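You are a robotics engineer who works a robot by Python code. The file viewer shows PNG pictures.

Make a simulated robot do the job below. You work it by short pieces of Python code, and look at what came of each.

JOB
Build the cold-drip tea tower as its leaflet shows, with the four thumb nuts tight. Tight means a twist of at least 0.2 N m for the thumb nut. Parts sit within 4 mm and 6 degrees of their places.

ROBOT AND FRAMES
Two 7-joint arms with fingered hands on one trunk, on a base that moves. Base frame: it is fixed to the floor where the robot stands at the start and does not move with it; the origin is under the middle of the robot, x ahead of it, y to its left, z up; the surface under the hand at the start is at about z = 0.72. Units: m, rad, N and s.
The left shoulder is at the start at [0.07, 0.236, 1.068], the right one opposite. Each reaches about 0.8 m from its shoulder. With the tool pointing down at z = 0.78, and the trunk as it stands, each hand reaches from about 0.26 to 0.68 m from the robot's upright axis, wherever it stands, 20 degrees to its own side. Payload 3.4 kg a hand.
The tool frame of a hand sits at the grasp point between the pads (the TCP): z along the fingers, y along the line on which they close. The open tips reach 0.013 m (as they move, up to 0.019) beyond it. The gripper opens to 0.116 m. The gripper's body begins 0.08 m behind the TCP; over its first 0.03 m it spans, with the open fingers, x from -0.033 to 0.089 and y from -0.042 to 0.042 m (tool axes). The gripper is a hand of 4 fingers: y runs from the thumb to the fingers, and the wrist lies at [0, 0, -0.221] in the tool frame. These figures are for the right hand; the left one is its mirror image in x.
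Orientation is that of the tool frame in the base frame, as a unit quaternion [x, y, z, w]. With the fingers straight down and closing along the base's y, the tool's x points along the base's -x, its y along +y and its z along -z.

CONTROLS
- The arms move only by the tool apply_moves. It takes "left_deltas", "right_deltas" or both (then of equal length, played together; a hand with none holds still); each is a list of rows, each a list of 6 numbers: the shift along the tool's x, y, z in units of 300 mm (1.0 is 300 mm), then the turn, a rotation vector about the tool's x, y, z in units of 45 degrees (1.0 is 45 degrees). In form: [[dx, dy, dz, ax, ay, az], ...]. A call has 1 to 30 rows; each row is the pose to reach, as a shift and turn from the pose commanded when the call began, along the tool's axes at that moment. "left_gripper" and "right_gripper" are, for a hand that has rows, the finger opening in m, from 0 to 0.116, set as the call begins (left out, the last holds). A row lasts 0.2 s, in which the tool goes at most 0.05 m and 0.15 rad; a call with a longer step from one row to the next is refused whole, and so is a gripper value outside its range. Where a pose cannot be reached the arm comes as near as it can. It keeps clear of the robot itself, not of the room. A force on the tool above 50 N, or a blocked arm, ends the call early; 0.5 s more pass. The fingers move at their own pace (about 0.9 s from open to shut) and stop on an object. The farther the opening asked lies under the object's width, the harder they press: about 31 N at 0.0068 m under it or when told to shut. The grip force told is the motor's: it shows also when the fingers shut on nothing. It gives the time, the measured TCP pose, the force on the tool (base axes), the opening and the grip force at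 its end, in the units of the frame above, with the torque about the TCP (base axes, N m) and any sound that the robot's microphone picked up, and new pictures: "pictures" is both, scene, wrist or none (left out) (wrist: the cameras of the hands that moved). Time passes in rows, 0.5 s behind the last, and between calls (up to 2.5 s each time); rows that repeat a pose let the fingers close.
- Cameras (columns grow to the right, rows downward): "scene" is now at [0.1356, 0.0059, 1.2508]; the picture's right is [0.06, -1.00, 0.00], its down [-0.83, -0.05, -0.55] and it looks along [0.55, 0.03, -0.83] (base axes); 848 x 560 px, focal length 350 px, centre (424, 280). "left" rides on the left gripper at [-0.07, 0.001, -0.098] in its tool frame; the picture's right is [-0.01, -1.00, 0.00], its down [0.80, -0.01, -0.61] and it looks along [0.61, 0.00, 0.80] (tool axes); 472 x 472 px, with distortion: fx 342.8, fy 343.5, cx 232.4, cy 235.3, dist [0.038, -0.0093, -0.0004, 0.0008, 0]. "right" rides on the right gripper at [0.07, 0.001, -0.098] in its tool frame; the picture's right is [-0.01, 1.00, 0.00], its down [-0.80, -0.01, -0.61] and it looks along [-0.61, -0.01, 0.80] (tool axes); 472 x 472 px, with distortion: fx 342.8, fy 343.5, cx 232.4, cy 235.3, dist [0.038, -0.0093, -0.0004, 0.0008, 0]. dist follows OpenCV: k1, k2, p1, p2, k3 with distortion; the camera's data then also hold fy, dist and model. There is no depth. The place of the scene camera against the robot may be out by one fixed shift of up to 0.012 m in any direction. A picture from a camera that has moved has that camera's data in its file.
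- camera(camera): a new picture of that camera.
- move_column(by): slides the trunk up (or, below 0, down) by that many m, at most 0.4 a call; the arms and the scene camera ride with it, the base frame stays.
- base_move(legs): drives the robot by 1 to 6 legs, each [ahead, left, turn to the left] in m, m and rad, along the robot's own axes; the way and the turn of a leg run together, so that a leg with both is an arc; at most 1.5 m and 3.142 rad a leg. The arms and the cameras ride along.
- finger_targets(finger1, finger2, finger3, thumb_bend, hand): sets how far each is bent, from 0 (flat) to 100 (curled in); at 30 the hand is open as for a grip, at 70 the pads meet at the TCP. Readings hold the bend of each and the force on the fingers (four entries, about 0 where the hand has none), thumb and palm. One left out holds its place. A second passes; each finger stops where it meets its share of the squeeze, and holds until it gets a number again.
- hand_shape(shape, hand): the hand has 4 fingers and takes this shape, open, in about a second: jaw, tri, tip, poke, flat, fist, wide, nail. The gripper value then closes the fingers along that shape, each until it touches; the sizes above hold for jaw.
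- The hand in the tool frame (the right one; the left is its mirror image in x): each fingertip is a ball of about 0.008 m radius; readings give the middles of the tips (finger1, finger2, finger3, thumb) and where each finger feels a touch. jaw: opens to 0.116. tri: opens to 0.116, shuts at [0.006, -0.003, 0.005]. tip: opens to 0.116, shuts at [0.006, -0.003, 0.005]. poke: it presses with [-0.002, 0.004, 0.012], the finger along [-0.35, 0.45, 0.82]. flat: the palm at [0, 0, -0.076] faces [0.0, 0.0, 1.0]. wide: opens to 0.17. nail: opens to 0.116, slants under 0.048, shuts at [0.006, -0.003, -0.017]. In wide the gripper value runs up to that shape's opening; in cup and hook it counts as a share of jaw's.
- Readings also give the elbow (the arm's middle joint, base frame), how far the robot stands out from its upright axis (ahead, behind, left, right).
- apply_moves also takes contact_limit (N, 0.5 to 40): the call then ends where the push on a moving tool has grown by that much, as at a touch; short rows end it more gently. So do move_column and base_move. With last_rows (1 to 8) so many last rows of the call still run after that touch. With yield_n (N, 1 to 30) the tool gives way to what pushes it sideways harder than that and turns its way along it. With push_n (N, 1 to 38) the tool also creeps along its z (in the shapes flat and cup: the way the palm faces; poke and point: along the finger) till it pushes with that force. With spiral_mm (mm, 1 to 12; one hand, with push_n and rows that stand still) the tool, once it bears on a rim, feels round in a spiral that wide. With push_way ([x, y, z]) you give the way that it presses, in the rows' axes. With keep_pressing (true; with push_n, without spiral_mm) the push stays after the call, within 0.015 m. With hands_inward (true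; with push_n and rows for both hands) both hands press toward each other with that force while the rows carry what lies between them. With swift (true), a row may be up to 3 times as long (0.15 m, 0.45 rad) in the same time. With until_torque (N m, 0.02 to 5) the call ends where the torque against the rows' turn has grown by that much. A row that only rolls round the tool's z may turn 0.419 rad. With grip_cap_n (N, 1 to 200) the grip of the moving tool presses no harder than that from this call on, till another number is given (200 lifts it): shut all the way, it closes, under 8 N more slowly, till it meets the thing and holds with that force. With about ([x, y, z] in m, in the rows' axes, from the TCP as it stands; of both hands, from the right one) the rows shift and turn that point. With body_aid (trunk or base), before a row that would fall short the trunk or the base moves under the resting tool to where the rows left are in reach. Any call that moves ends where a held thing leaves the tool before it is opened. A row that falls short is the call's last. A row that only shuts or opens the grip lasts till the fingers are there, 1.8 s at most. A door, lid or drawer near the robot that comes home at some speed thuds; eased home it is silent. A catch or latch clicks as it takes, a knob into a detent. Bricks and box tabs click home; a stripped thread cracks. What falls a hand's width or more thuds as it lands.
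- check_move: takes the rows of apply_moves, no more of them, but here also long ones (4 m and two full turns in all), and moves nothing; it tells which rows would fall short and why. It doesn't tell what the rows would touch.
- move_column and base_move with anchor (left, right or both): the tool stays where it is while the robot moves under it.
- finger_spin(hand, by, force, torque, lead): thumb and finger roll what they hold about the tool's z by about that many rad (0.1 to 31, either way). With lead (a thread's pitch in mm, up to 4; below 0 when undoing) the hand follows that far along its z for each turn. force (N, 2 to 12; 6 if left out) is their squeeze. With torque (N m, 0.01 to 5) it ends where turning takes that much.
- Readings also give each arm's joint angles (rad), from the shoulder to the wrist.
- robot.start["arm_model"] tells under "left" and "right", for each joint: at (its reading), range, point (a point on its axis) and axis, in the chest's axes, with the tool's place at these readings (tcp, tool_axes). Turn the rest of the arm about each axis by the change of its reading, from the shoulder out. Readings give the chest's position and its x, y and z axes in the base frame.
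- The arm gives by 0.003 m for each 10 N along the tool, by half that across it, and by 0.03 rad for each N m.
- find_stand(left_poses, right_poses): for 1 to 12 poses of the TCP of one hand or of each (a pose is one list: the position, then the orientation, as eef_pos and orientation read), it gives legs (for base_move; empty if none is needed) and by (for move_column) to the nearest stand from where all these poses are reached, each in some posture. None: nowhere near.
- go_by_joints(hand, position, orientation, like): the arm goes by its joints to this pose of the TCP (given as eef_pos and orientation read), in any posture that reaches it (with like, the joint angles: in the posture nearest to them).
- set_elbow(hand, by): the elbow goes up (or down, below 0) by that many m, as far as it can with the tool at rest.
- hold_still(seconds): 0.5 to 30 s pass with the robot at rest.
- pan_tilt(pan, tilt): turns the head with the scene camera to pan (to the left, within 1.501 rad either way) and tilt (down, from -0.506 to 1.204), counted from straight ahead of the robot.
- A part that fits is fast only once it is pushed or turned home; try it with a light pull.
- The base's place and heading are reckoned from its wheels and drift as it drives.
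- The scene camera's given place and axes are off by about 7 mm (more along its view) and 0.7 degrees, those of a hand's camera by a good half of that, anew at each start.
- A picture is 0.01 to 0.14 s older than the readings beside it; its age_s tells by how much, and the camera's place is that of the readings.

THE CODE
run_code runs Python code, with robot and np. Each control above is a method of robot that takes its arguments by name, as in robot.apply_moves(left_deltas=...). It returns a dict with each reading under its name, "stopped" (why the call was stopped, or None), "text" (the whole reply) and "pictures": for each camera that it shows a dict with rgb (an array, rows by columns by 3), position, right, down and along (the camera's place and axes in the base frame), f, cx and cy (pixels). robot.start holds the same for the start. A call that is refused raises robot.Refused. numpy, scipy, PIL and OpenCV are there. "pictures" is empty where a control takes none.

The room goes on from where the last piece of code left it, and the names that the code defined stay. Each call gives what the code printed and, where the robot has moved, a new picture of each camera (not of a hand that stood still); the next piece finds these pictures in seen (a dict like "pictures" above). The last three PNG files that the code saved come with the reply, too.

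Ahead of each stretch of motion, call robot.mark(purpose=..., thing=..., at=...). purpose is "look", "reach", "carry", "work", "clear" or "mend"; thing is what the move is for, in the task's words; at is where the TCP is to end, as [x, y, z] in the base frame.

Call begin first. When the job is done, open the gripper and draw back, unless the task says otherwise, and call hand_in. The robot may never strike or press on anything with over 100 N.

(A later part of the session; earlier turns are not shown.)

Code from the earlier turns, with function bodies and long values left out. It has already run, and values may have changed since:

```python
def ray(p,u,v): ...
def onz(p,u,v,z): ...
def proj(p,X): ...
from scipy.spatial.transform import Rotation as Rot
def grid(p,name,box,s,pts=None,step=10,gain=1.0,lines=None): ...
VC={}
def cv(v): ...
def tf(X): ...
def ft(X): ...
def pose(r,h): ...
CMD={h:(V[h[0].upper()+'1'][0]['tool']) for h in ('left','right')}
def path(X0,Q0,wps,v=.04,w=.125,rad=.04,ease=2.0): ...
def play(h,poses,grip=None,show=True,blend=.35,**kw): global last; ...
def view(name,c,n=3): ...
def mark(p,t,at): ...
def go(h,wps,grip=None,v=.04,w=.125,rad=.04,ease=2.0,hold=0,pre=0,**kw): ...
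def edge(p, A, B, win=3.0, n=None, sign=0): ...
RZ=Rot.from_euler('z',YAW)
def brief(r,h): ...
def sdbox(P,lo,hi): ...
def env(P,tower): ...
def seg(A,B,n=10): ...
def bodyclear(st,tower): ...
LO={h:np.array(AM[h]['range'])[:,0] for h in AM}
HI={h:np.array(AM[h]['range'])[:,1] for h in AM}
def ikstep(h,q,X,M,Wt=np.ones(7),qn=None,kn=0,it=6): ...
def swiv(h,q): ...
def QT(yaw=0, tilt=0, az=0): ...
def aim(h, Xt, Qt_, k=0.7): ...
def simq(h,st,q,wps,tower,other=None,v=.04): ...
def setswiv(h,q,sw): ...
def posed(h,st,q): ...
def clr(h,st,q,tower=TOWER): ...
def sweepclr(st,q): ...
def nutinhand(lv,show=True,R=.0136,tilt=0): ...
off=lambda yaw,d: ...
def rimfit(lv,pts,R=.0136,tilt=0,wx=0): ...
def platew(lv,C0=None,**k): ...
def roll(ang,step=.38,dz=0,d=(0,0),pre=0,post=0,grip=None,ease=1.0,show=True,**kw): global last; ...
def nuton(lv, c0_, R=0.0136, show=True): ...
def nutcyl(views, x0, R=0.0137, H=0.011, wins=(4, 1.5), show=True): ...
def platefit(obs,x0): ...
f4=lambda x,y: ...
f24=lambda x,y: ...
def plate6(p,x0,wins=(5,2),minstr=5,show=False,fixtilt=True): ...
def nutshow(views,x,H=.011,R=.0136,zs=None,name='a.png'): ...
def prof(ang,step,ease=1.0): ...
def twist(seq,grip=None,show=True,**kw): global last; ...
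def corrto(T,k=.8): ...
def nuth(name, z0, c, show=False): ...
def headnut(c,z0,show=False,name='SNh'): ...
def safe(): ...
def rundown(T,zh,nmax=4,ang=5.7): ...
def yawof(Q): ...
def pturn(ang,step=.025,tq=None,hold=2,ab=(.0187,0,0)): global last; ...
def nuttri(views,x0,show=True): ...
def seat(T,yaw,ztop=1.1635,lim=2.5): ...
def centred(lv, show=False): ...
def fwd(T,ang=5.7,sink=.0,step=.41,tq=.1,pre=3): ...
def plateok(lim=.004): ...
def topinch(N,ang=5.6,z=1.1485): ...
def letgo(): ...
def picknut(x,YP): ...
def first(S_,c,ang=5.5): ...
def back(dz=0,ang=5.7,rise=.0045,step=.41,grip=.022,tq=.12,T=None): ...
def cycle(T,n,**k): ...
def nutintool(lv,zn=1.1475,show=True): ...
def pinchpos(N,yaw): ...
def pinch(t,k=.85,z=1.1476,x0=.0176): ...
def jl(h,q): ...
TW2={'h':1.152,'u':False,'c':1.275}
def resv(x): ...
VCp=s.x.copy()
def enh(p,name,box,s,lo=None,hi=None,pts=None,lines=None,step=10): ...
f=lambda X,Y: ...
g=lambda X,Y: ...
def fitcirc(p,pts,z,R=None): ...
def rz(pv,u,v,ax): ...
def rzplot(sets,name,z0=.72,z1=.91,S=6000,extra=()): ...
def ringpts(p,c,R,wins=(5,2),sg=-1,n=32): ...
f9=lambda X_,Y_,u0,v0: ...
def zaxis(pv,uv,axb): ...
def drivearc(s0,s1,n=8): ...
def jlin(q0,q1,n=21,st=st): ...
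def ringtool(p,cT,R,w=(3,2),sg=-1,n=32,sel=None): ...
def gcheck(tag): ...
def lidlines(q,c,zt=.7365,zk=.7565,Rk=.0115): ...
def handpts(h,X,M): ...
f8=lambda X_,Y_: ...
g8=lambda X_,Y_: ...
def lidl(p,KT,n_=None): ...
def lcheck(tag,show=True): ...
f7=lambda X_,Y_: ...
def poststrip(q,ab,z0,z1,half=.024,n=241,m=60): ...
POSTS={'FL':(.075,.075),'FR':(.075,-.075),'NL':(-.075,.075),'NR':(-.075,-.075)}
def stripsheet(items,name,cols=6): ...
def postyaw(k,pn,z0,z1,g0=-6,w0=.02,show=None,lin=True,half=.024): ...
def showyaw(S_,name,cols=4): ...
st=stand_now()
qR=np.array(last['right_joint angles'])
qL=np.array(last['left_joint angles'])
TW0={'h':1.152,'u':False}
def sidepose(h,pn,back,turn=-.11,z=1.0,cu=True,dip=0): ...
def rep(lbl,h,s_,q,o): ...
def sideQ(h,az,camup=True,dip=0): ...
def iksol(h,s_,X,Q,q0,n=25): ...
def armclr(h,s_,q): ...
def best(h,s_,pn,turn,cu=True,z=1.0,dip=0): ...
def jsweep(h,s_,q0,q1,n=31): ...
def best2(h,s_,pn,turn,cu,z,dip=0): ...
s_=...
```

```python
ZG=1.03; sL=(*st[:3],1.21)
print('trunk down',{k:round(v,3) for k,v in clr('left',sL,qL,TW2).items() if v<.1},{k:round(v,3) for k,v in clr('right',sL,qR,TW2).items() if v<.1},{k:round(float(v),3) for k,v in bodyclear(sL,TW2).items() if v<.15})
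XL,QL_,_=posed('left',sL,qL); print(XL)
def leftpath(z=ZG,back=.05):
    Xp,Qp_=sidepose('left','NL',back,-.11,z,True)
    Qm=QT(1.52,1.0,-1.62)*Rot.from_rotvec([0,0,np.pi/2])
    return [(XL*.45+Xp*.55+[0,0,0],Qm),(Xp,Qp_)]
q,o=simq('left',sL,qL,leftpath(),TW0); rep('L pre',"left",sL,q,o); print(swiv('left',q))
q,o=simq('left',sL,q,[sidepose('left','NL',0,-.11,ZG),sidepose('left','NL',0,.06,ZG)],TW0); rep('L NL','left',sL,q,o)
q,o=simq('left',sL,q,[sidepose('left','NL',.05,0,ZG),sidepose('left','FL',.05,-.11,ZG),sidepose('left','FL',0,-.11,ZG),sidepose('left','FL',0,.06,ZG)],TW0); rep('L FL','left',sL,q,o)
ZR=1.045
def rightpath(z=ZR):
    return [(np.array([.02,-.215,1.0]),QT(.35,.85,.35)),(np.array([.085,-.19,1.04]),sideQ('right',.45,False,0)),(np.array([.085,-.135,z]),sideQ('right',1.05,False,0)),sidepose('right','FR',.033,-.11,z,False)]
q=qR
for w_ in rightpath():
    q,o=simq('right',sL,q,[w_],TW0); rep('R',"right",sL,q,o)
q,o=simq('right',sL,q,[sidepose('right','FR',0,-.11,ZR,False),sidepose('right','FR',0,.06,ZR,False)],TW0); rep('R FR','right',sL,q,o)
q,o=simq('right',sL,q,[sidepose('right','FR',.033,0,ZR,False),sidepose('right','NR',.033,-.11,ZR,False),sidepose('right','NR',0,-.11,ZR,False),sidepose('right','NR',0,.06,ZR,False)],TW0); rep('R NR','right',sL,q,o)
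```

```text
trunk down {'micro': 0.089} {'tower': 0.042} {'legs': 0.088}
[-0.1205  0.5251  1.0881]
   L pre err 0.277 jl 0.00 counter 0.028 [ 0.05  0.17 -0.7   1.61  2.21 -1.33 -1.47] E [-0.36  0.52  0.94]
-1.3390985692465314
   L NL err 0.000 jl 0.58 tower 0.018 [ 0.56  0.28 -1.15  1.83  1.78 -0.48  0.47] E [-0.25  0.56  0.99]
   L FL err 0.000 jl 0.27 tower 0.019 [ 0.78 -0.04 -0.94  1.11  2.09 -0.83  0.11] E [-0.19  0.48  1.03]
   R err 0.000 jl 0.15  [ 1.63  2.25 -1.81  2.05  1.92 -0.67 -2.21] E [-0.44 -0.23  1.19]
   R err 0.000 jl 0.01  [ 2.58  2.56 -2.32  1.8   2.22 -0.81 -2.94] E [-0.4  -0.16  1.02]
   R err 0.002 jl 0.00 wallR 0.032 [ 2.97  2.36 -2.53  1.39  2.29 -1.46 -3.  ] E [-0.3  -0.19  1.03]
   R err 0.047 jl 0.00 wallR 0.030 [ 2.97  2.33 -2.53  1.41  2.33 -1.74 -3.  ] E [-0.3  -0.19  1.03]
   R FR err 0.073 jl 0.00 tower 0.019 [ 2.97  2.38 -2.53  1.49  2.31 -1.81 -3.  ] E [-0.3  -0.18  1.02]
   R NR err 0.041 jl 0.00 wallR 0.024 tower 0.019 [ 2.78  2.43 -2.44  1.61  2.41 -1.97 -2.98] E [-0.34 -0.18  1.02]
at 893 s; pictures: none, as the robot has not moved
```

```python
def env2(P):
    P=np.atleast_2d(P); D=env(P,TW0); D.pop('tower')
    D['plates']=np.minimum.reduce([sdbox(P,[-.095,-.095,z0],[.095,.095,z1]) for z0,z1 in((.72,.747),(.92,.931),(1.12,1.132))])
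    D['posts']=np.minimum.reduce([sdbox(P,[a-.011,b-.011,.72],[a+.011,b+.011,1.152]) for a,b in POSTS.values()])
    D['glass']=np.minimum(sdbox(P,[-.035,-.035,.74],[.035,.035,1.28]),np.linalg.norm(P-[0,0,1.19],axis=1)-.06)
    D['handle']=sdbox(P,[-.03,.55,.92],[.05,1,1.18])
    return D
def body(h,s_,q,gap=.045):
    X,Q,(S,E,W)=posed(h,s_,q); hp,hr=handpts(h,X,Q.as_matrix()); y=gap/2+.008
    tips=X+Q.apply([[a,b*yy,z] for a in(-.019,.019) for b in(-1,1) for yy,z in((y,.005),(y+.012,-.02))])
    return np.vstack([seg(S,E),seg(E,W),hp,tips]),np.concatenate([np.full(10,.07),[.07,.065,.055,.05,.045,.045,.045,.045,.045,.048],hr,np.full(8,.009)]),X
def jsweep(h,s_,q0,q1,n=31,gap=.045,raw=False):
    out={}; X0=posed(h,s_,q0)[0]; X1=posed(h,s_,q1)[0]; dev=0; zmin=9
    for t in np.linspace(0,1,n):
        P,R_,X=body(h,s_,q0+t*(q1-q0),gap)
        for k,v in env2(P).items(): out[k]=min(out.get(k,9),(v-R_).min())
        u=np.clip((X-X0)@(X1-X0)/((X1-X0)@(X1-X0)+1e-9),0,1); dev=max(dev,np.linalg.norm(X0+u*(X1-X0)-X)); zmin=min(zmin,X[2])
    if raw: return dev,min(X0[2],X1[2])-zmin,min(out.values())
    return 'dev %.2f sink %.3f '%(dev,min(X0[2],X1[2])-zmin)+' '.join('%s %.3f'%kv for kv in out.items() if kv[1]<.07)
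for cu,seed in((True,[.56,.28,-1.15,1.83,1.78,-.48,.47]),(False,[1.33,.3,-1.81,1.74,.34,.42,-.67])):
  for back in(.05,.08):
    for sw in(-.6,-.2,.2):
        q,e=iksol('left',sL,*sidepose('left','NL',back,-.11,1.035,cu),seed); q=setswiv('left',q,sw); print('L',cu,back,sw,'%.3f'%e,q.round(2),jsweep('left',sL,qL,q))
for P,az in(((.085,-.17,1.045),.7),((.085,-.14,1.045),1.0),((.06,-.15,1.045),.9),((.0,-.16,1.045),.9)):
    for sw in(.2,.5):
        q,e=iksol('right',sL,np.array(P),sideQ('right',az,False),[1.3,1.5,-1.8,1.3,.1,1.2,-.5]); q=setswiv('right',q,sw); print('R',P,az,sw,'%.3f'%e,q.round(2),jsweep('right',sL,qR,q,gap=.07))
```

```text
L True 0.05 -0.6 0.000 [ 0.75  0.42 -1.22  1.77  2.3  -0.66  0.14] dev 0.03 sink 0.006 counter 0.067 micro 0.020 plates 0.062 posts 0.034 handle -0.016
L True 0.05 -0.2 0.000 [ 1.06  0.47 -1.55  1.77  2.86 -0.52 -0.24] dev 0.01 sink 0.000 micro 0.019 plates 0.061 posts 0.034 handle -0.018
L True 0.05 0.2 0.000 [ 1.06  0.47 -1.55  1.77  2.86 -0.52 -0.24] dev 0.01 sink 0.000 micro 0.019 plates 0.061 posts 0.034 handle -0.018
L True 0.08 -0.6 0.000 [ 0.71  0.49 -1.15  1.8   2.31 -0.73  0.14] dev 0.03 sink 0.004 counter 0.067 micro 0.020 posts 0.061 handle -0.019
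L True 0.08 -0.2 0.000 [ 1.05  0.56 -1.53  1.8   2.86 -0.58 -0.24] dev 0.01 sink 0.000 micro 0.019 posts 0.061 handle -0.023
L True 0.08 0.2 0.000 [ 1.05  0.56 -1.53  1.8   2.86 -0.58 -0.24] dev 0.01 sink 0.000 micro 0.019 posts 0.061 handle -0.023
L False 0.05 -0.6 0.000 [ 0.75  0.42 -1.22  1.77 -0.84  0.66  0.14] dev 0.25 sink -0.000 counter 0.067 micro -0.047 plates 0.054 posts 0.034 handle -0.045
L False 0.05 -0.2 0.000 [ 1.11  0.47 -1.61  1.77 -0.17  0.51 -0.32] dev 0.23 sink -0.000 micro -0.038 plates 0.060 posts 0.034 handle -0.042
L False 0.05 0.2 0.000 [ 1.45  0.4  -2.    1.77  0.58  0.58 -0.88] dev 0.20 sink 0.000 micro -0.014 plates 0.062 posts 0.034 handle -0.025
L False 0.08 -0.6 0.000 [ 0.71  0.49 -1.15  1.8  -0.83  0.73  0.14] dev 0.25 sink 0.000 counter 0.067 micro -0.050 posts 0.061 handle -0.049
L False 0.08 -0.2 0.000 [ 1.08  0.56 -1.57  1.8  -0.22  0.58 -0.29] dev 0.23 sink 0.000 micro -0.042 posts 0.061 handle -0.041
L False 0.08 0.2 0.000 [ 1.45  0.49 -1.99  1.8   0.49  0.62 -0.82] dev 0.20 sink 0.000 micro -0.017 posts 0.061 handle -0.033
R (0.085, -0.17, 1.045) 0.7 0.2 0.000 [ 1.85  1.96 -2.25  1.63  0.22  0.89 -0.54] dev 0.15 sink 0.001 wallR 0.020 plates 0.059 posts 0.039
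R (0.085, -0.17, 1.045) 0.7 0.5 0.000 [ 1.22  1.85 -1.85  1.63  0.58  0.97 -0.78] dev 0.13 sink -0.000 wallR 0.038 plates 0.057 posts 0.039
R (0.085, -0.14, 1.045) 1.0 0.2 0.000 [ 2.14  1.8  -2.52  1.41  0.1   1.19 -0.44] dev 0.19 sink 0.001 wallR 0.020 plates 0.040 posts 0.020
R (0.085, -0.14, 1.045) 1.0 0.5 0.000 [ 1.06  1.68 -1.67  1.41  0.4   1.24 -0.62] dev 0.19 sink 0.000 wallR 0.026 plates 0.043 posts 0.020
R (0.06, -0.15, 1.045) 0.9 0.2 0.000 [ 1.88  1.93 -2.28  1.57  0.1   1.1  -0.46] dev 0.18 sink 0.000 wallR 0.016 plates 0.048 posts 0.037
R (0.06, -0.15, 1.045) 0.9 0.5 0.000 [ 1.23  1.82 -1.85  1.57  0.42  1.15 -0.68] dev 0.17 sink 0.000 wallR 0.031 plates 0.050 posts 0.036
R (0.0, -0.16, 1.045) 0.9 0.2 0.000 [ 1.76  2.12 -2.16  1.68  0.03  1.17 -0.45] dev 0.20 sink 0.000 wallR 0.006 plates 0.054 posts 0.046
R (0.0, -0.16, 1.045) 0.9 0.5 0.000 [ 1.32  2.01 -1.97  1.68  0.33  1.21 -0.68] dev 0.18 sink 0.000 wallR 0.021 plates 0.056 posts 0.046
at 893 s; pictures: none, as the robot has not moved
```

```python
ZG=1.04; sL=(*st[:3],1.22); DZ=st[3]-sL[3]
qP,e=iksol('left',sL,*sidepose('left','NL',.055,-.11,ZG,True),[.56,.28,-1.15,1.83,1.78,-.48,.47]); qP=setswiv('left',qP,-.72); print(qP.round(2),e)
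print('joint move',jsweep('left',st,qL,qP))
for h,q_,gp in(('left',qP,.045),('right',qR,.1)):
    out={}
    for z in np.linspace(st[3],sL[3],12):
        P,R_,X=body(h,(*st[:3],z),q_,gp)
        for k,v in env2(P).items(): out[k]=min(out.get(k,9),(v-R_).min())
    print('descent',h,{k:round(float(v),3) for k,v in out.items() if v<.08})
def simfine(h,s_,q,wps,gap=.042):
    X,Q,_=posed(h,s_,q); out={'err':0,'jl':9}
    for X1,Q1 in path(X,Q,wps,v=.02,w=.1,rad=.015,ease=0):
        q,e=iksol(h,s_,X1,Q1,q,n=3); out['err']=max(out['err'],e); out['jl']=min(out['jl'],np.minimum(q-LO[h],HI[h]-q).min()); P,R_,_=body(h,s_,q,gap)
        for k,v in env2(P).items(): out[k]=min(out.get(k,9),(v-R_).min())
    print('  ',' '.join('%s %.3f'%kv for kv in out.items() if kv[1]<.07 or kv[0]=='jl'),q.round(2),'E',posed(h,s_,q)[2][1].round(2)); return q
q=simfine('left',sL,qP,[sidepose('left','NL',0,-.11,ZG),sidepose('left','NL',0,.06,ZG)])
q=simfine('left',sL,q,[sidepose('left','NL',.05,0,ZG),sidepose('left','FL',.05,-.11,ZG)])
q=simfine('left',sL,q,[sidepose('left','FL',0,-.11,ZG),sidepose('left','FL',0,.06,ZG)])
```

```text
[ 0.64  0.39 -1.1   1.76  2.17 -0.74  0.21] 6.206335383118183e-17
joint move dev 0.04 sink 0.010 glass 0.067
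descent left {'counter': 0.068, 'plates': 0.022, 'posts': 0.038, 'glass': 0.063}
descent right {'plates': 0.062, 'posts': 0.073}
   err 0.000 jl 0.654 counter 0.062 plates 0.052 posts 0.009 glass 0.031 [ 0.68  0.33 -1.27  1.83  1.95 -0.37  0.39] E [-0.23  0.57  1.02]
   err 0.000 jl 0.395 counter 0.061 plates 0.052 posts 0.010 glass 0.051 handle 0.061 [ 0.92 -0.01 -0.97  0.89  2.3  -1.13 -0.03] E [-0.17  0.49  1.07]
   err 0.000 jl 0.267 counter 0.068 plates 0.052 posts 0.009 glass 0.030 [ 0.83 -0.   -1.03  1.11  2.21 -0.78  0.07] E [-0.18  0.49  1.05]
at 893 s; pictures: none, as the robot has not moved
```

```python
Xp,Qp_=sidepose('left','NL',.06,-.11,ZG,True)
qP,e=iksol('left',sL,Xp,Qp_,qP); qP=setswiv('left',qP,-.72); print(jsweep('left',st,qL,qP))
mark('mend','upper post',ft(sidepose('left','NL',0,-.11,ZG)[0]))
last=r=robot.go_by_joints(hand='left',position=[float(x) for x in ft(Xp+[0,0,DZ])],orientation=[float(x) for x in (RZ*Qp_).as_quat()],like=[float(x) for x in qP])
def briefs(r,h):
    X,Q=pose(r,h); z=RZ.inv().apply(Q.apply([0,0,1])); y=RZ.inv().apply(Q.apply([0,1,0])); T_=RZ.inv().apply(r[h+'_ft_torque'])
    print(h,'t',r.get('clock'),'tab',tf(X),'turn %.3f dip %.3f roll %.3f'%(np.arctan2(z[1],z[0])-(-np.pi/2 if h=='left' else np.pi/2),-z[2],y[2]),'F',RZ.inv().apply(r[h+'_wrist_force']).round(1),'T',T_.round(2),'gap',r[h+'_finger_gap'],'ff',r[h+'_finger forces'])
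    print('   q',r[h+'_joint angles'],'elbow',tf(r[h+'_elbow']).round(3),'chest',r['chest position'][2],'stopped',r['stopped'])
    known=('left_','right_','clock','trunk travel','robot x','stands out','chest','head pan','left joints','right joints')
    for l in r['text'].split('\n'):
        if not l.startswith(known) or (h+'_touch') in l: print('   |',l)
briefs(r,'left'); CMD['left']=pose(r,'left')
l=view('L93','left',n=4); grid(l,'a.png',(0,0,472,472),2.2,step=20,gain=1.4,lines=[proj(l,np.array([ft([a*.095,b*.095,z]) for a,b in((1,1),(1,-1),(-1,-1),(-1,1),(1,1))])) for z in(1.131,)])
print(plate6(l,[0,-.001,1.131,0],wins=(8,4,2),minstr=3))
```

```text
dev 0.04 sink 0.009 
left t 896.1 tab [-0.0672  0.1373  1.245 ] turn -0.109 dip 0.002 roll 0.004 F [-0.1 -0.1  0.2] T [-0.01 -0.02 -0.01] gap 0.0417 ff [0.0, 0.0, 0.0, 0.0, 0.0, 0.0]
   q [0.681, 0.421, -1.129, 1.772, 2.218, -0.728, 0.185] elbow [-0.235  0.599  1.229] chest 1.4229 stopped None
plate6 [ 0.002  -0.0032  1.1297  0.0023] [7, 10, 22, 5] 4
[ 0.002  -0.0032  1.1297  0.0023]
at 896 s; pictures: scene, left, a.png
```

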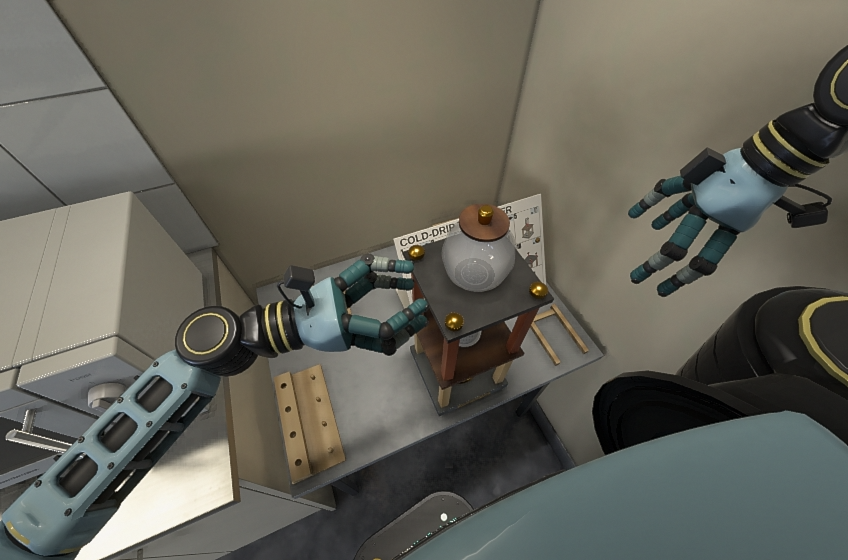

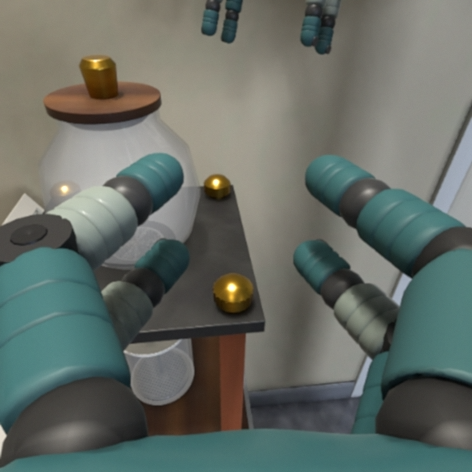

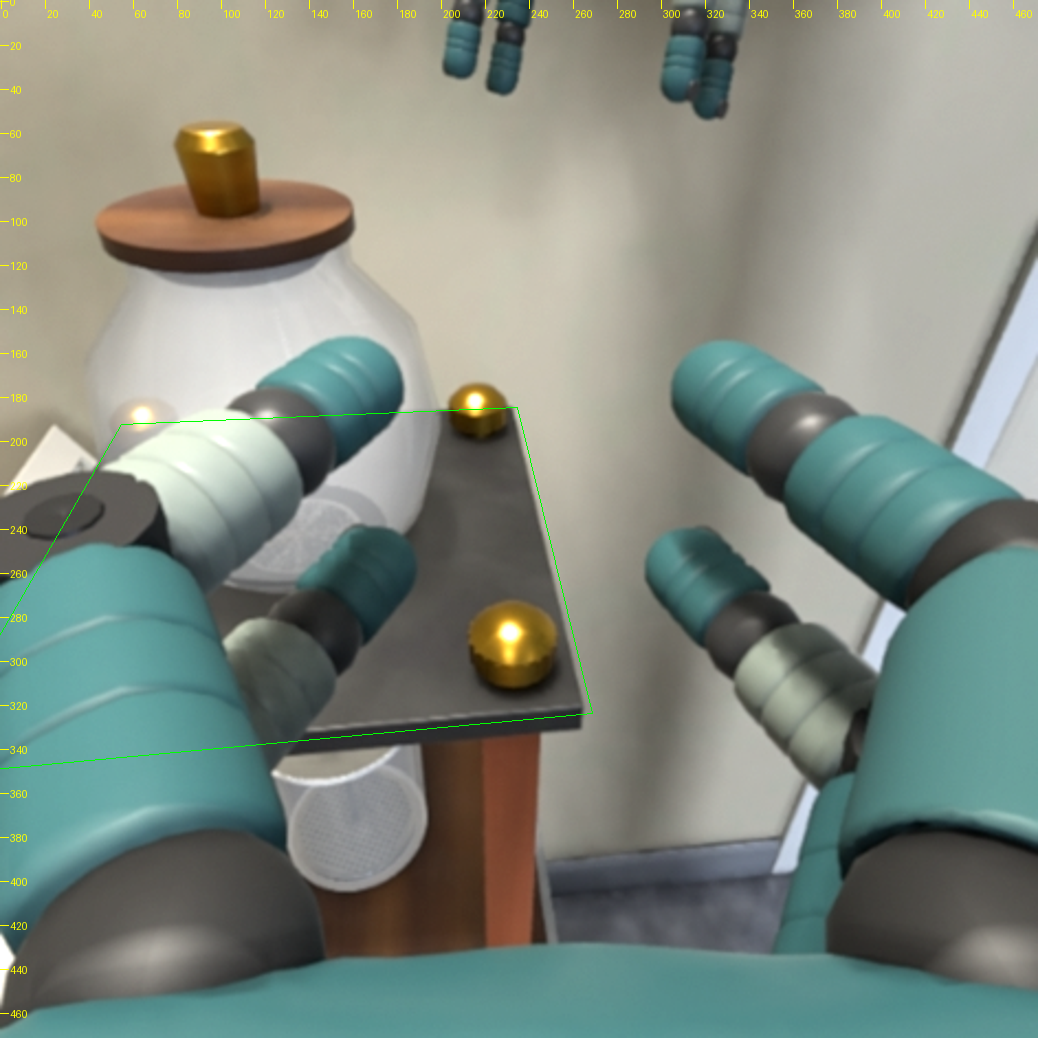

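```python
last=r=robot.move_column(by=-.205); briefs(r,'left'); brief(r,'right')
for h in('left','right'): CMD[h]=pose(r,h)
l=view('L94','left',n=8); s=view('S94','scene',n=4); VC['S94']=VCp
grid(l,'a.png',(0,0,472,472),2.4,step=20,gain=1.3,lines=[proj(l,np.array([ft([a*.095+.002,b*.095-.003,z]) for a,b in((1,1),(1,-1),(-1,-1),(-1,1),(1,1))])) for z in(.931,)])
```

```text
left t 899.2 tab [-0.0687  0.1388  1.0393] turn -0.111 dip 0.002 roll 0.002 F [ 0.2 -0.3  0.8] T [0.01 0.   0.  ] gap 0.0417 ff [0.0, 0.1, 0.0, 0.0, 0.1, 0.1]
   q [0.672, 0.419, -1.121, 1.77, 2.208, -0.735, 0.188] elbow [-0.235  0.597  1.024] chest 1.2191 stopped None
right t 899.2 tab [-0.1335 -0.1678  1.0635] lean [0.188 0.233] yaw 0.851 F [-0.1, -0.3, 0.0] T [-0.02, 0.01, 0.0] gap 0.0992 ff [0.0, 0.0, 0.0, 0.0, 0.0, 0.0]
   q [1.435, 2.443, -1.3, 2.325, 1.997, -1.426, -2.381] elbow(tab) [-0.48  -0.203  1.252] chest [-0.0149, 0.3002, 1.2191]
at 899 s; pictures: scene, right, left, a.png
```

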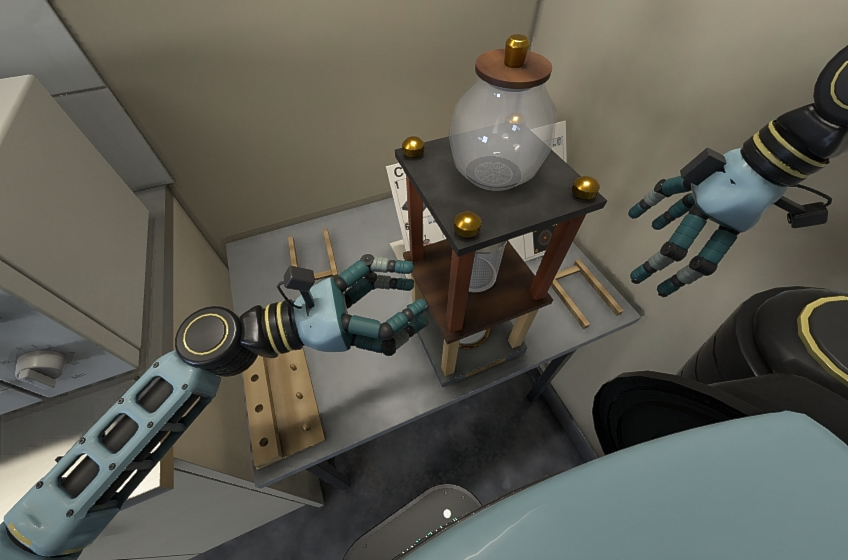

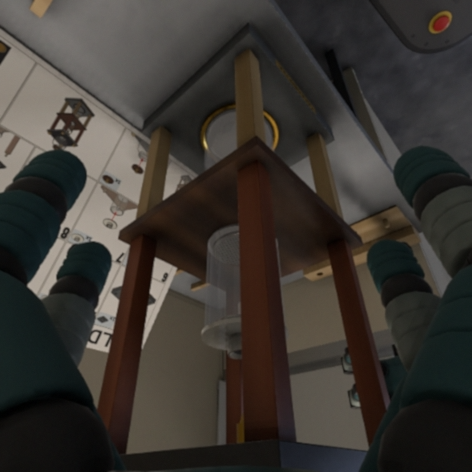

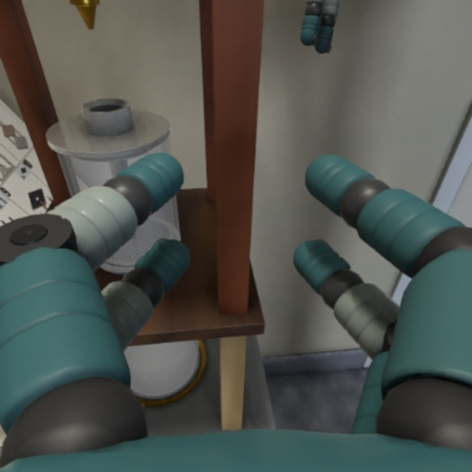

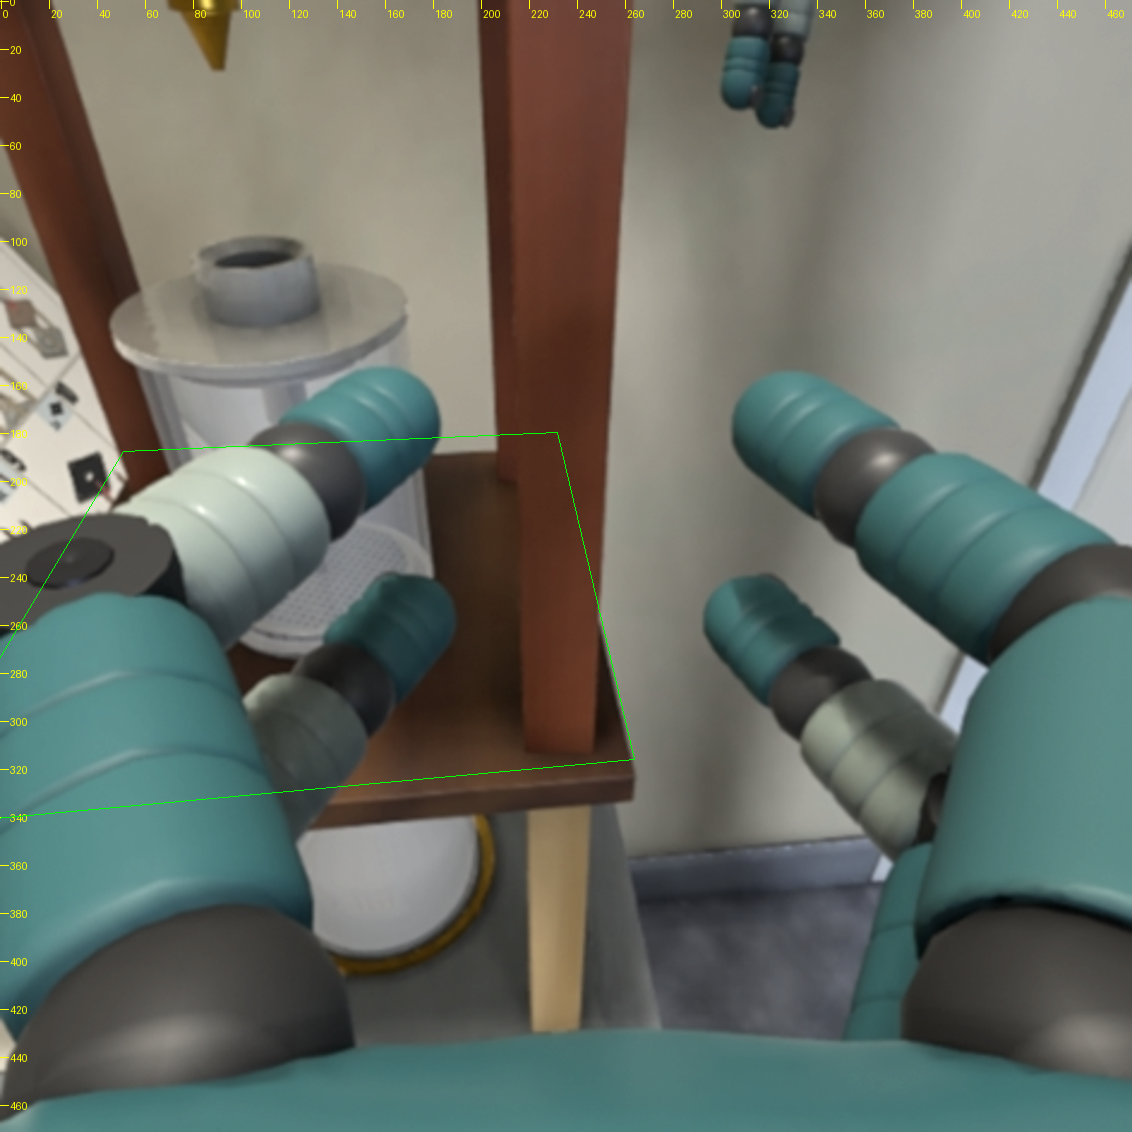

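```python
p=view('R94','right',n=12); l=view('L94','left',n=12); s=view('S94','scene',n=8)
S_=[]
for a in [('R94','NR',.95,1.0),('R94','NR',1.04,1.11),('R94','FR',.95,1.02),('R94','FR',1.03,1.11),('R94','NL',.95,1.02),('R94','NL',1.03,1.1),('R94','NR',.77,.85),('R94','FR',.77,.85),('L94','FR',1.03,1.09),('S94','NR',.96,1.08),('S94','NL',.96,1.07),('S94','FL',.96,1.06)]:
    print(a,np.round(postyaw(*a,g0=-6 if a[2]>.9 else -1,lin=False,show=S_),1))
showyaw(S_,'a.png')
enh(l,'b.png',(190,285,280,345),12,step=10)
```

```text
('R94', 'NR', 0.95, 1.0) [-5.8 19.2  0.8]
('R94', 'NR', 1.04, 1.11) [-8.9 20.   0.6]
('R94', 'FR', 0.95, 1.02) [-5.5 19.3  1. ]
('R94', 'FR', 1.03, 1.11) [-3.4 19.6  0.9]
('R94', 'NL', 0.95, 1.02) [-7.8 20.   1.1]
('R94', 'NL', 1.03, 1.1) [-5.7 20.1  1. ]
('R94', 'NR', 0.77, 0.85) [-6.3 20.3  1.1]
('R94', 'FR', 0.77, 0.85) [-1.2 19.2  1.3]
('L94', 'FR', 1.03, 1.09) [-4.5 19.7  1. ]
('S94', 'NR', 0.96, 1.08) [-6.7 19.7  1.5]
('S94', 'NL', 0.96, 1.07) [-5.8 20.1  1.4]
('S94', 'FL', 0.96, 1.06) [-7.3 19.4  1.6]
at 899 s; pictures: a.png, b.png
```

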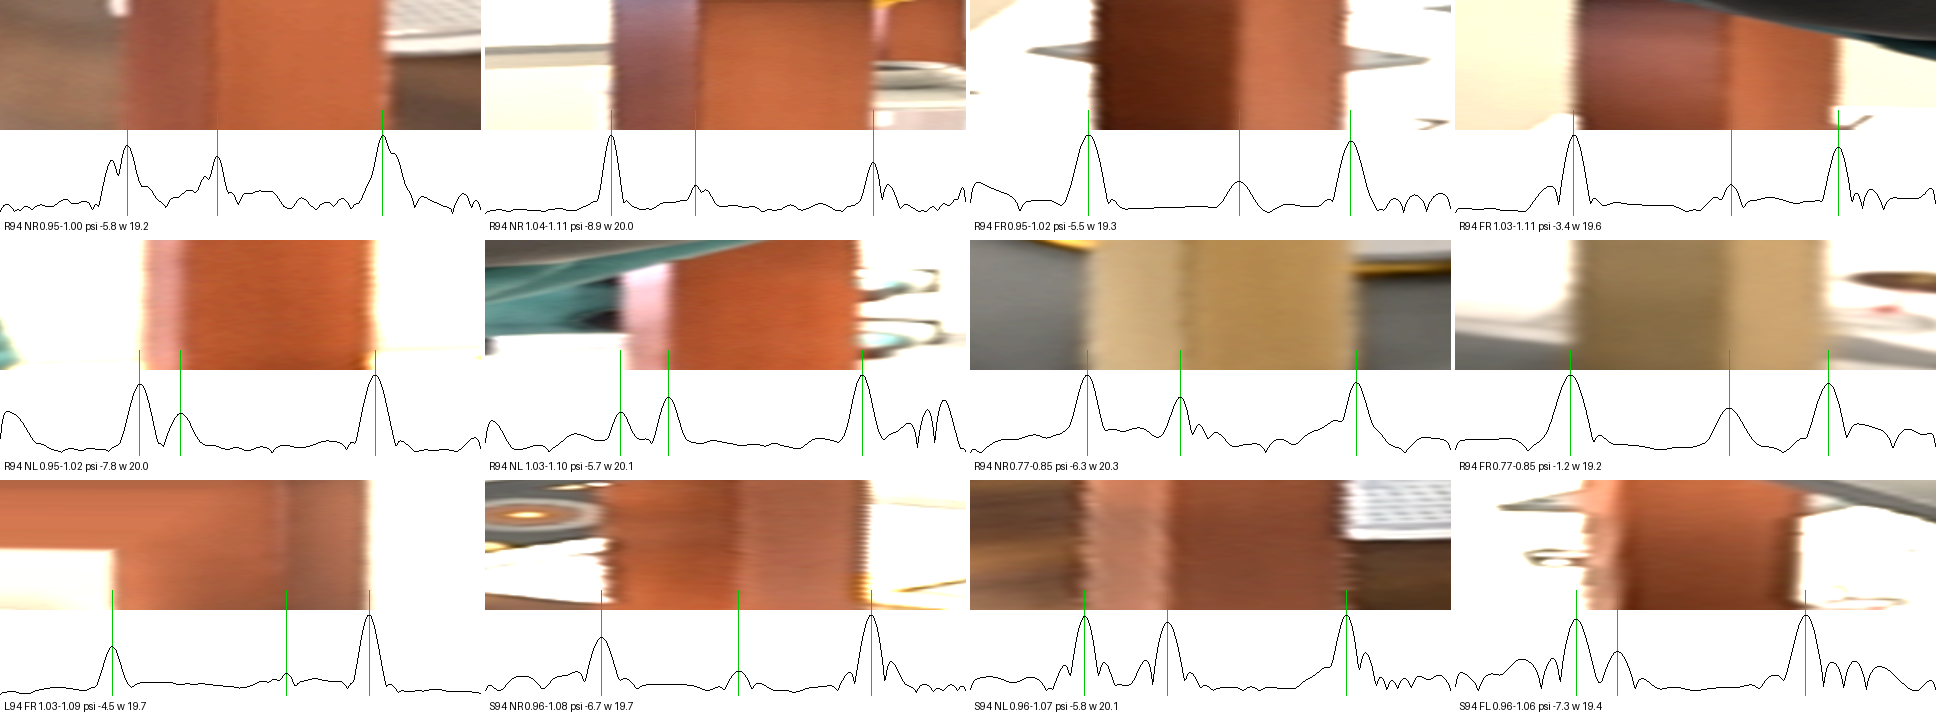

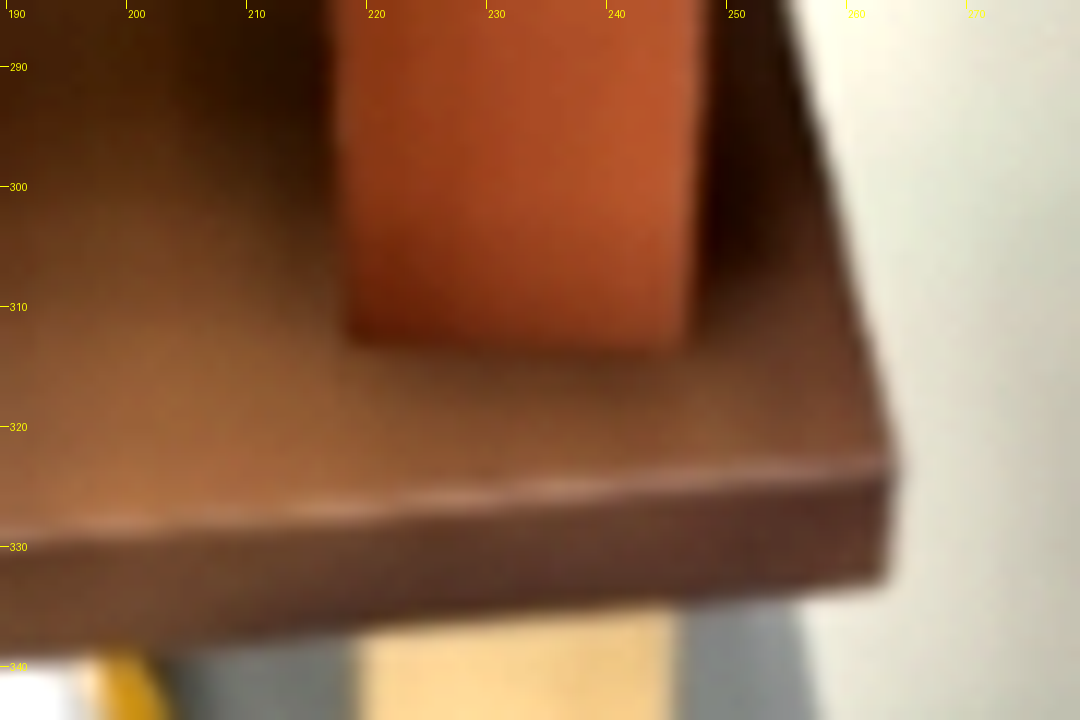

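```python
l=cv('L94')
def epts(p,A,B,n,win=2.,sign=0):
    A=np.array(A,float);B=np.array(B,float); return [edge(p,A+(B-A)*i/n,A+(B-A)*(i+1)/n,win,sign=sign)[0] for i in range(n)]
near=epts(l,(251,262),(262.5,316),5,3); far=epts(l,(181,188.7),(204,187.7),3,3); left=[(190,329.4),(220,326.9),(240,325.2),(262,323.2)]
for z in(.924,.927,.930):
    N_=np.array([tf(onz(l,*e,z)) for e in near]); F_=np.array([tf(onz(l,*e,z)) for e in far]); L_=np.array([tf(onz(l,*e,z)) for e in left]); ft_=np.array([tf(onz(l,*e,z)) for e in((218.3,313.0),(246.7,313.4))])
    print(z,'near a %.4f'%N_[:,0].mean(),'right b %.4f'%F_[:,1].mean(),'left b %.4f'%L_[:,1].mean(),'size %.4f'%(L_[:,1].mean()-F_[:,1].mean()),'edge yaw %.1f'%np.degrees(np.polyfit(L_[:,0],L_[:,1],1)[0]),'foot',ft_.mean(0).round(4),'w %.4f'%np.linalg.norm(ft_[0]-ft_[1]))
X,Q=l['tool']
for v in(60,160,260):
    a_=edge(l,(212+v*.02,v-8),(212+v*.02,v+8),3)[0]; b_=edge(l,(262-v*.053,v-8),(262-v*.053,v+8),3)[0]
    o,d=ray(l,*(a_+b_)/2); t=(.0835-tf(o)[1])/(RZ.inv().apply(d)[1]); P=tf(o+d*t); print(v,a_.round(1),b_.round(1),P.round(4),'w %.4f'%(t*np.linalg.norm(ray(l,*a_)[1]-ray(l,*b_)[1])))
print(tf(X),last['left_fingertips'])
```

```text
0.924 near a -0.0938 right b -0.0961 left b 0.0923 size 0.1885 edge yaw -0.2 foot [-0.073   0.0817  0.924 ] w 0.0200
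0.927 near a -0.0931 right b -0.0909 left b 0.0946 size 0.1855 edge yaw -0.2 foot [-0.0727  0.0841  0.927 ] w 0.0197
0.93 near a -0.0925 right b -0.0856 left b 0.0969 size 0.1825 edge yaw -0.2 foot [-0.0724  0.0866  0.93  ] w 0.0194
60 [212.8  60. ] [260.3  60. ] [-0.0727  0.0835  1.0851] w 0.0194
160 [214. 160.] [254.5 160. ] [-0.0724  0.0835  1.0412] w 0.0198
260 [216.7 260. ] [250.2 260. ] [-0.0729  0.0835  0.9756] w 0.0204
[-0.0687  0.1385  1.0405] [[-0.0191, 0.0289, 0.0046], [0.0197, 0.029, 0.004], [0.0185, -0.0292, 0.0039], [-0.0183, -0.0293, 0.0053]]
at 899 s; pictures: none, as the robot has not moved
```

```python
AX=np.array([-.0738,.0725,ZG]); PINS=np.array([0,0,.0045])
def gripat(h,AX,turn,cu,back=0):
    Q_=sideQ(h,(-np.pi/2 if h=='left' else np.pi/2)+turn,cu); return np.array(AX)-Q_.apply(PINS+[0,0,back]),Q_
Xg_,Qg2=gripat('left',AX,-.11,True)
mark('mend','upper post',ft(Xg_))
r=go('left',[aim('left',Xg_,Qg2,k=.5)],v=.014,ease=1.5,show=False); briefs(r,'left')
l=view('L95','left',n=8); grid(l,'a.png',(60,0,420,472),2.4,step=20,gain=1.3)
def postaxis(l,bface,vs=(60,110),u0=(196,278),slope=(.0,-.07),sgn=1):
    for v in vs:
        a_=edge(l,(u0[0]+v*slope[0],v-8),(u0[0]+v*slope[0],v+8),9)[0]; b_=edge(l,(u0[1]+v*slope[1],v-8),(u0[1]+v*slope[1],v+8),9)[0]
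        o,d=ray(l,*(a_+b_)/2); t=(bface-tf(o)[1])/(RZ.inv().apply(d)[1]); P=o+d*t; X,Q=l['tool']; print(v,a_.round(1),b_.round(1),tf(P).round(4),'tool',Q.inv().apply(P-X).round(4),'w %.4f'%(t*np.linalg.norm(ray(l,*a_)[1]-ray(l,*b_)[1])))
postaxis(l,.0825)
```

```text
left t 900.9 tab [-0.0728  0.0777  1.042 ] turn -0.111 dip 0.002 roll 0.002 F [-0.5  0.4 -0.1] T [-0.02 -0.03  0.01] gap 0.0417 ff [0.0, 0.0, 0.0, 0.0, 0.0, 0.0]
   q [0.707, 0.248, -1.192, 1.679, 2.121, -0.644, 0.241] elbow [-0.218  0.551  1.019] chest 1.2191 stopped None
60 [197.9  60. ] [275.7  60. ] [-0.0692  0.0825  1.0984] tool [-0.0562  0.0033 -0.0056] w 0.0194
110 [200.1 110. ] [269.1 110. ] [-0.0689  0.0825  1.0862] tool [-0.044   0.0036 -0.0057] w 0.0188
at 901 s; pictures: scene, left, a.png
```

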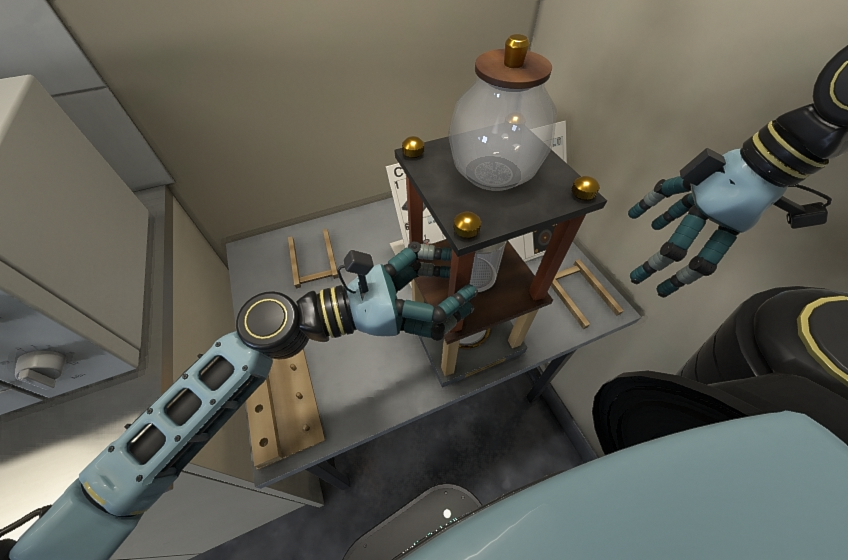

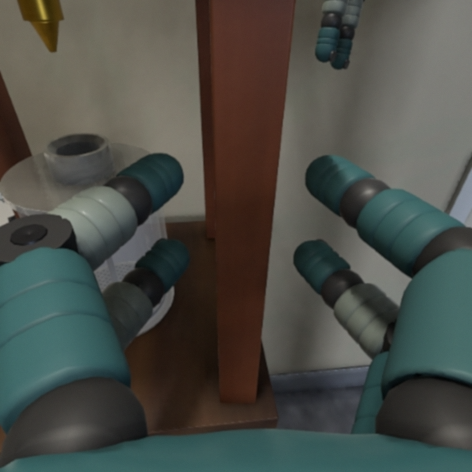

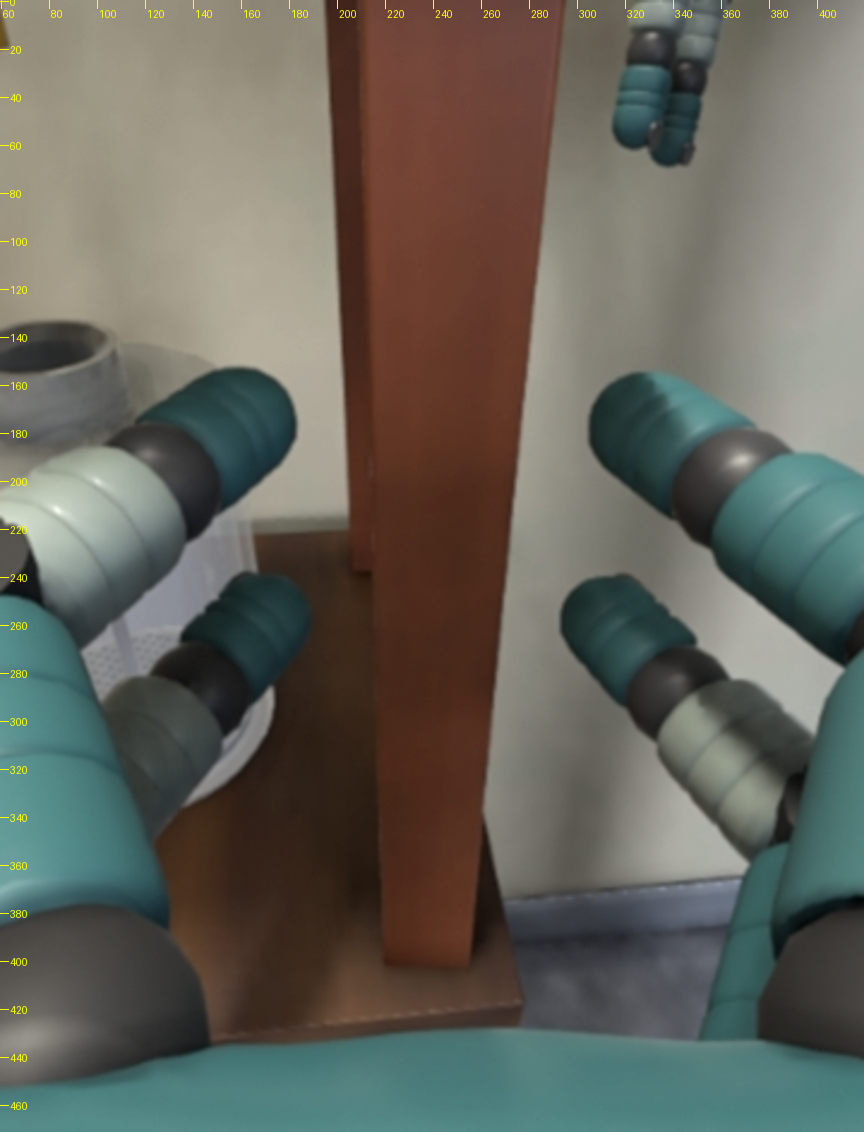

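```python
VC['S94']=VCp; ref=plate6(cv('S94'),[0,-.001,1.13,0],wins=(5,2,1.5))
X,Q=CMD['left']; sh=RZ.apply([-.0005,0,0])
r=play('left',[(X+sh,Q)]*8,grip=0.,grip_cap_n=24,show=False,blend=0); briefs(r,'left'); print(r['left_fingertips'])
def footyaw(tag,box=(195,375,290,435),show='a.png'):
    l=view('L'+tag,'left',n=8); enh(l,show,box,11,step=10); return l
def headplate2(tag):
    view('S'+tag,'scene',n=3); VC['S'+tag]=VCp; x=plate6(cv('S'+tag),ref,wins=(5,2,1.5)); print('   plate moved',(x-ref).round(4)); return x
l=footyaw('96'); headplate2('96')
```

```text
plate6 [-0.0006 -0.0007  1.1312  0.0045] [15, 20, 22, 18] 2
left t 903.7 tab [-0.0725  0.0778  1.0408] turn -0.105 dip -0.004 roll -0.001 F [-0.2 -0.8 -0.1] T [-0.03 -0.06  0.01] gap 0.0174 ff [22.4, 20.7, 20.4, 0.1, 22.9, 0.0]
   q [0.7, 0.244, -1.189, 1.676, 2.124, -0.648, 0.236] elbow [-0.219  0.552  1.02 ] chest 1.2191 stopped None
   | left_touch: [[-0.0193, 0.01, 0.0042], [0.019, 0.0099, 0.0041], [0.019, -0.0102, 0.0043], [-0.0187, -0.0095, 0.0037]]
[[-0.0195, 0.0155, 0.0034], [0.0189, 0.0149, 0.0042], [0.0201, -0.0153, 0.0036], [-0.0189, -0.0153, 0.0041]]
plate6 [-0.0004 -0.0006  1.1311  0.0028] [16, 20, 22, 18] 2
   plate moved [ 0.0002  0.0001 -0.0001 -0.0016]
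at 904 s; pictures: scene, left, a.png
```

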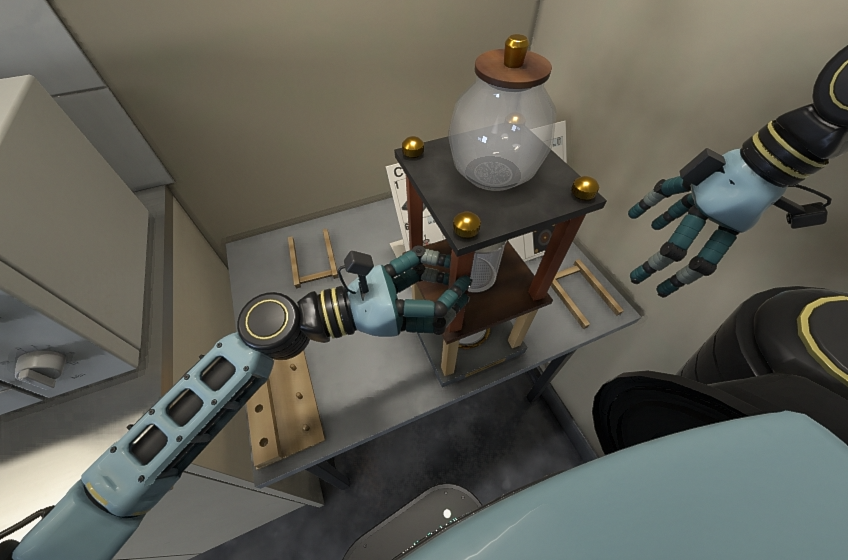

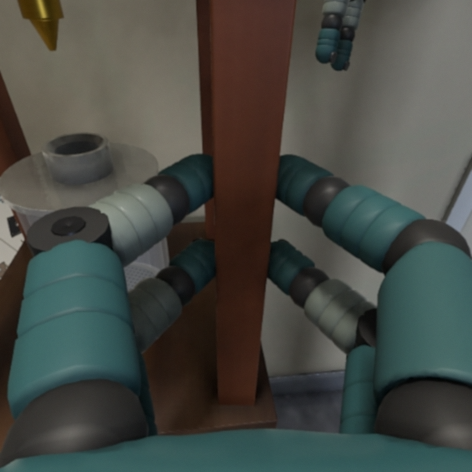

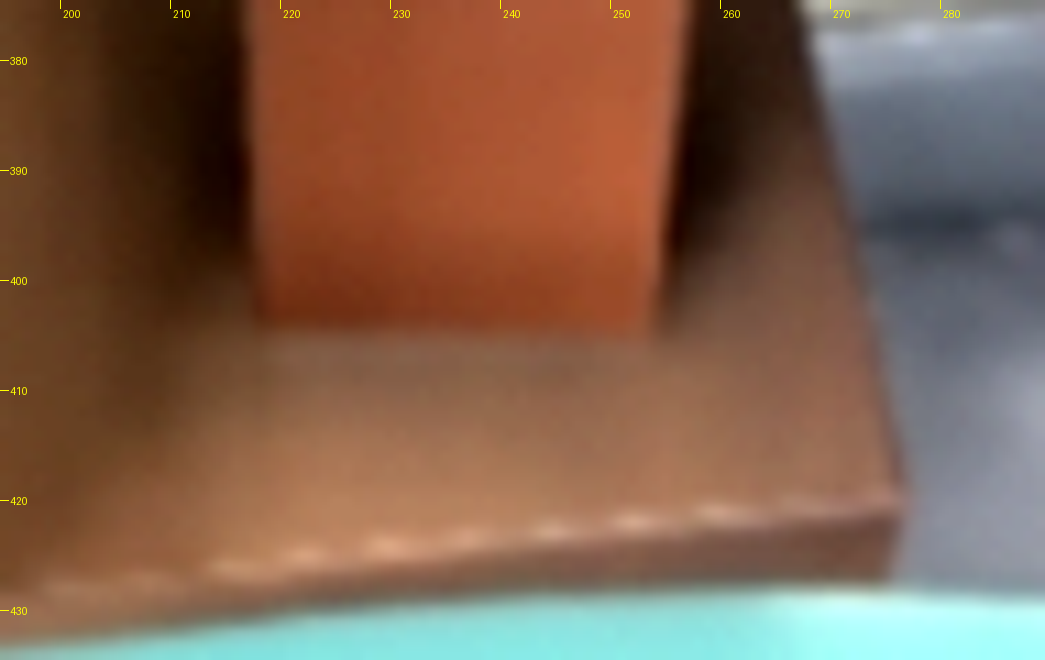

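```python
def twistpost(h,ang,n=6,lim=.3):
    X,Q=CMD[h]; c=X+Q.apply([0,0,.004]); ps=[]
    for t in np.arange(1,n+1)/n:
        dR=Rot.from_euler('z',ang*t); ps.append((c+dR.apply(X-c),dR*Q))
    r=play(h,ps+[ps[-1]],until_torque=lim,show=False,blend=0); briefs(r,h); return r
mark('mend','upper post',CMD['left'][0])
r=twistpost('left',.105)
l=footyaw('97'); headplate2('97')
```

```text
left t 905.6 tab [-0.0749  0.0769  1.0408] turn -0.014 dip -0.003 roll -0.001 F [-0.2 -1.6  2.5] T [-0.03 -0.07 -0.24] gap 0.0179 ff [23.8, 21.8, 21.8, 0.1, 24.5, 0.0]
   q [0.707, 0.297, -1.246, 1.772, 2.068, -0.476, 0.304] elbow [-0.223  0.566  1.017] chest 1.2167 stopped None
   | left_touch: [[-0.0185, 0.0111, 0.0028], [0.0197, 0.0114, 0.0039], [0.0193, -0.0094, 0.0037], [-0.0188, -0.0091, 0.0036]]
plate6 [-0.0004 -0.0002  1.1312  0.0078] [16, 21, 22, 19] 1
   plate moved [ 0.0001  0.0005 -0.      0.0033]
at 906 s; pictures: scene, left, a.png
```

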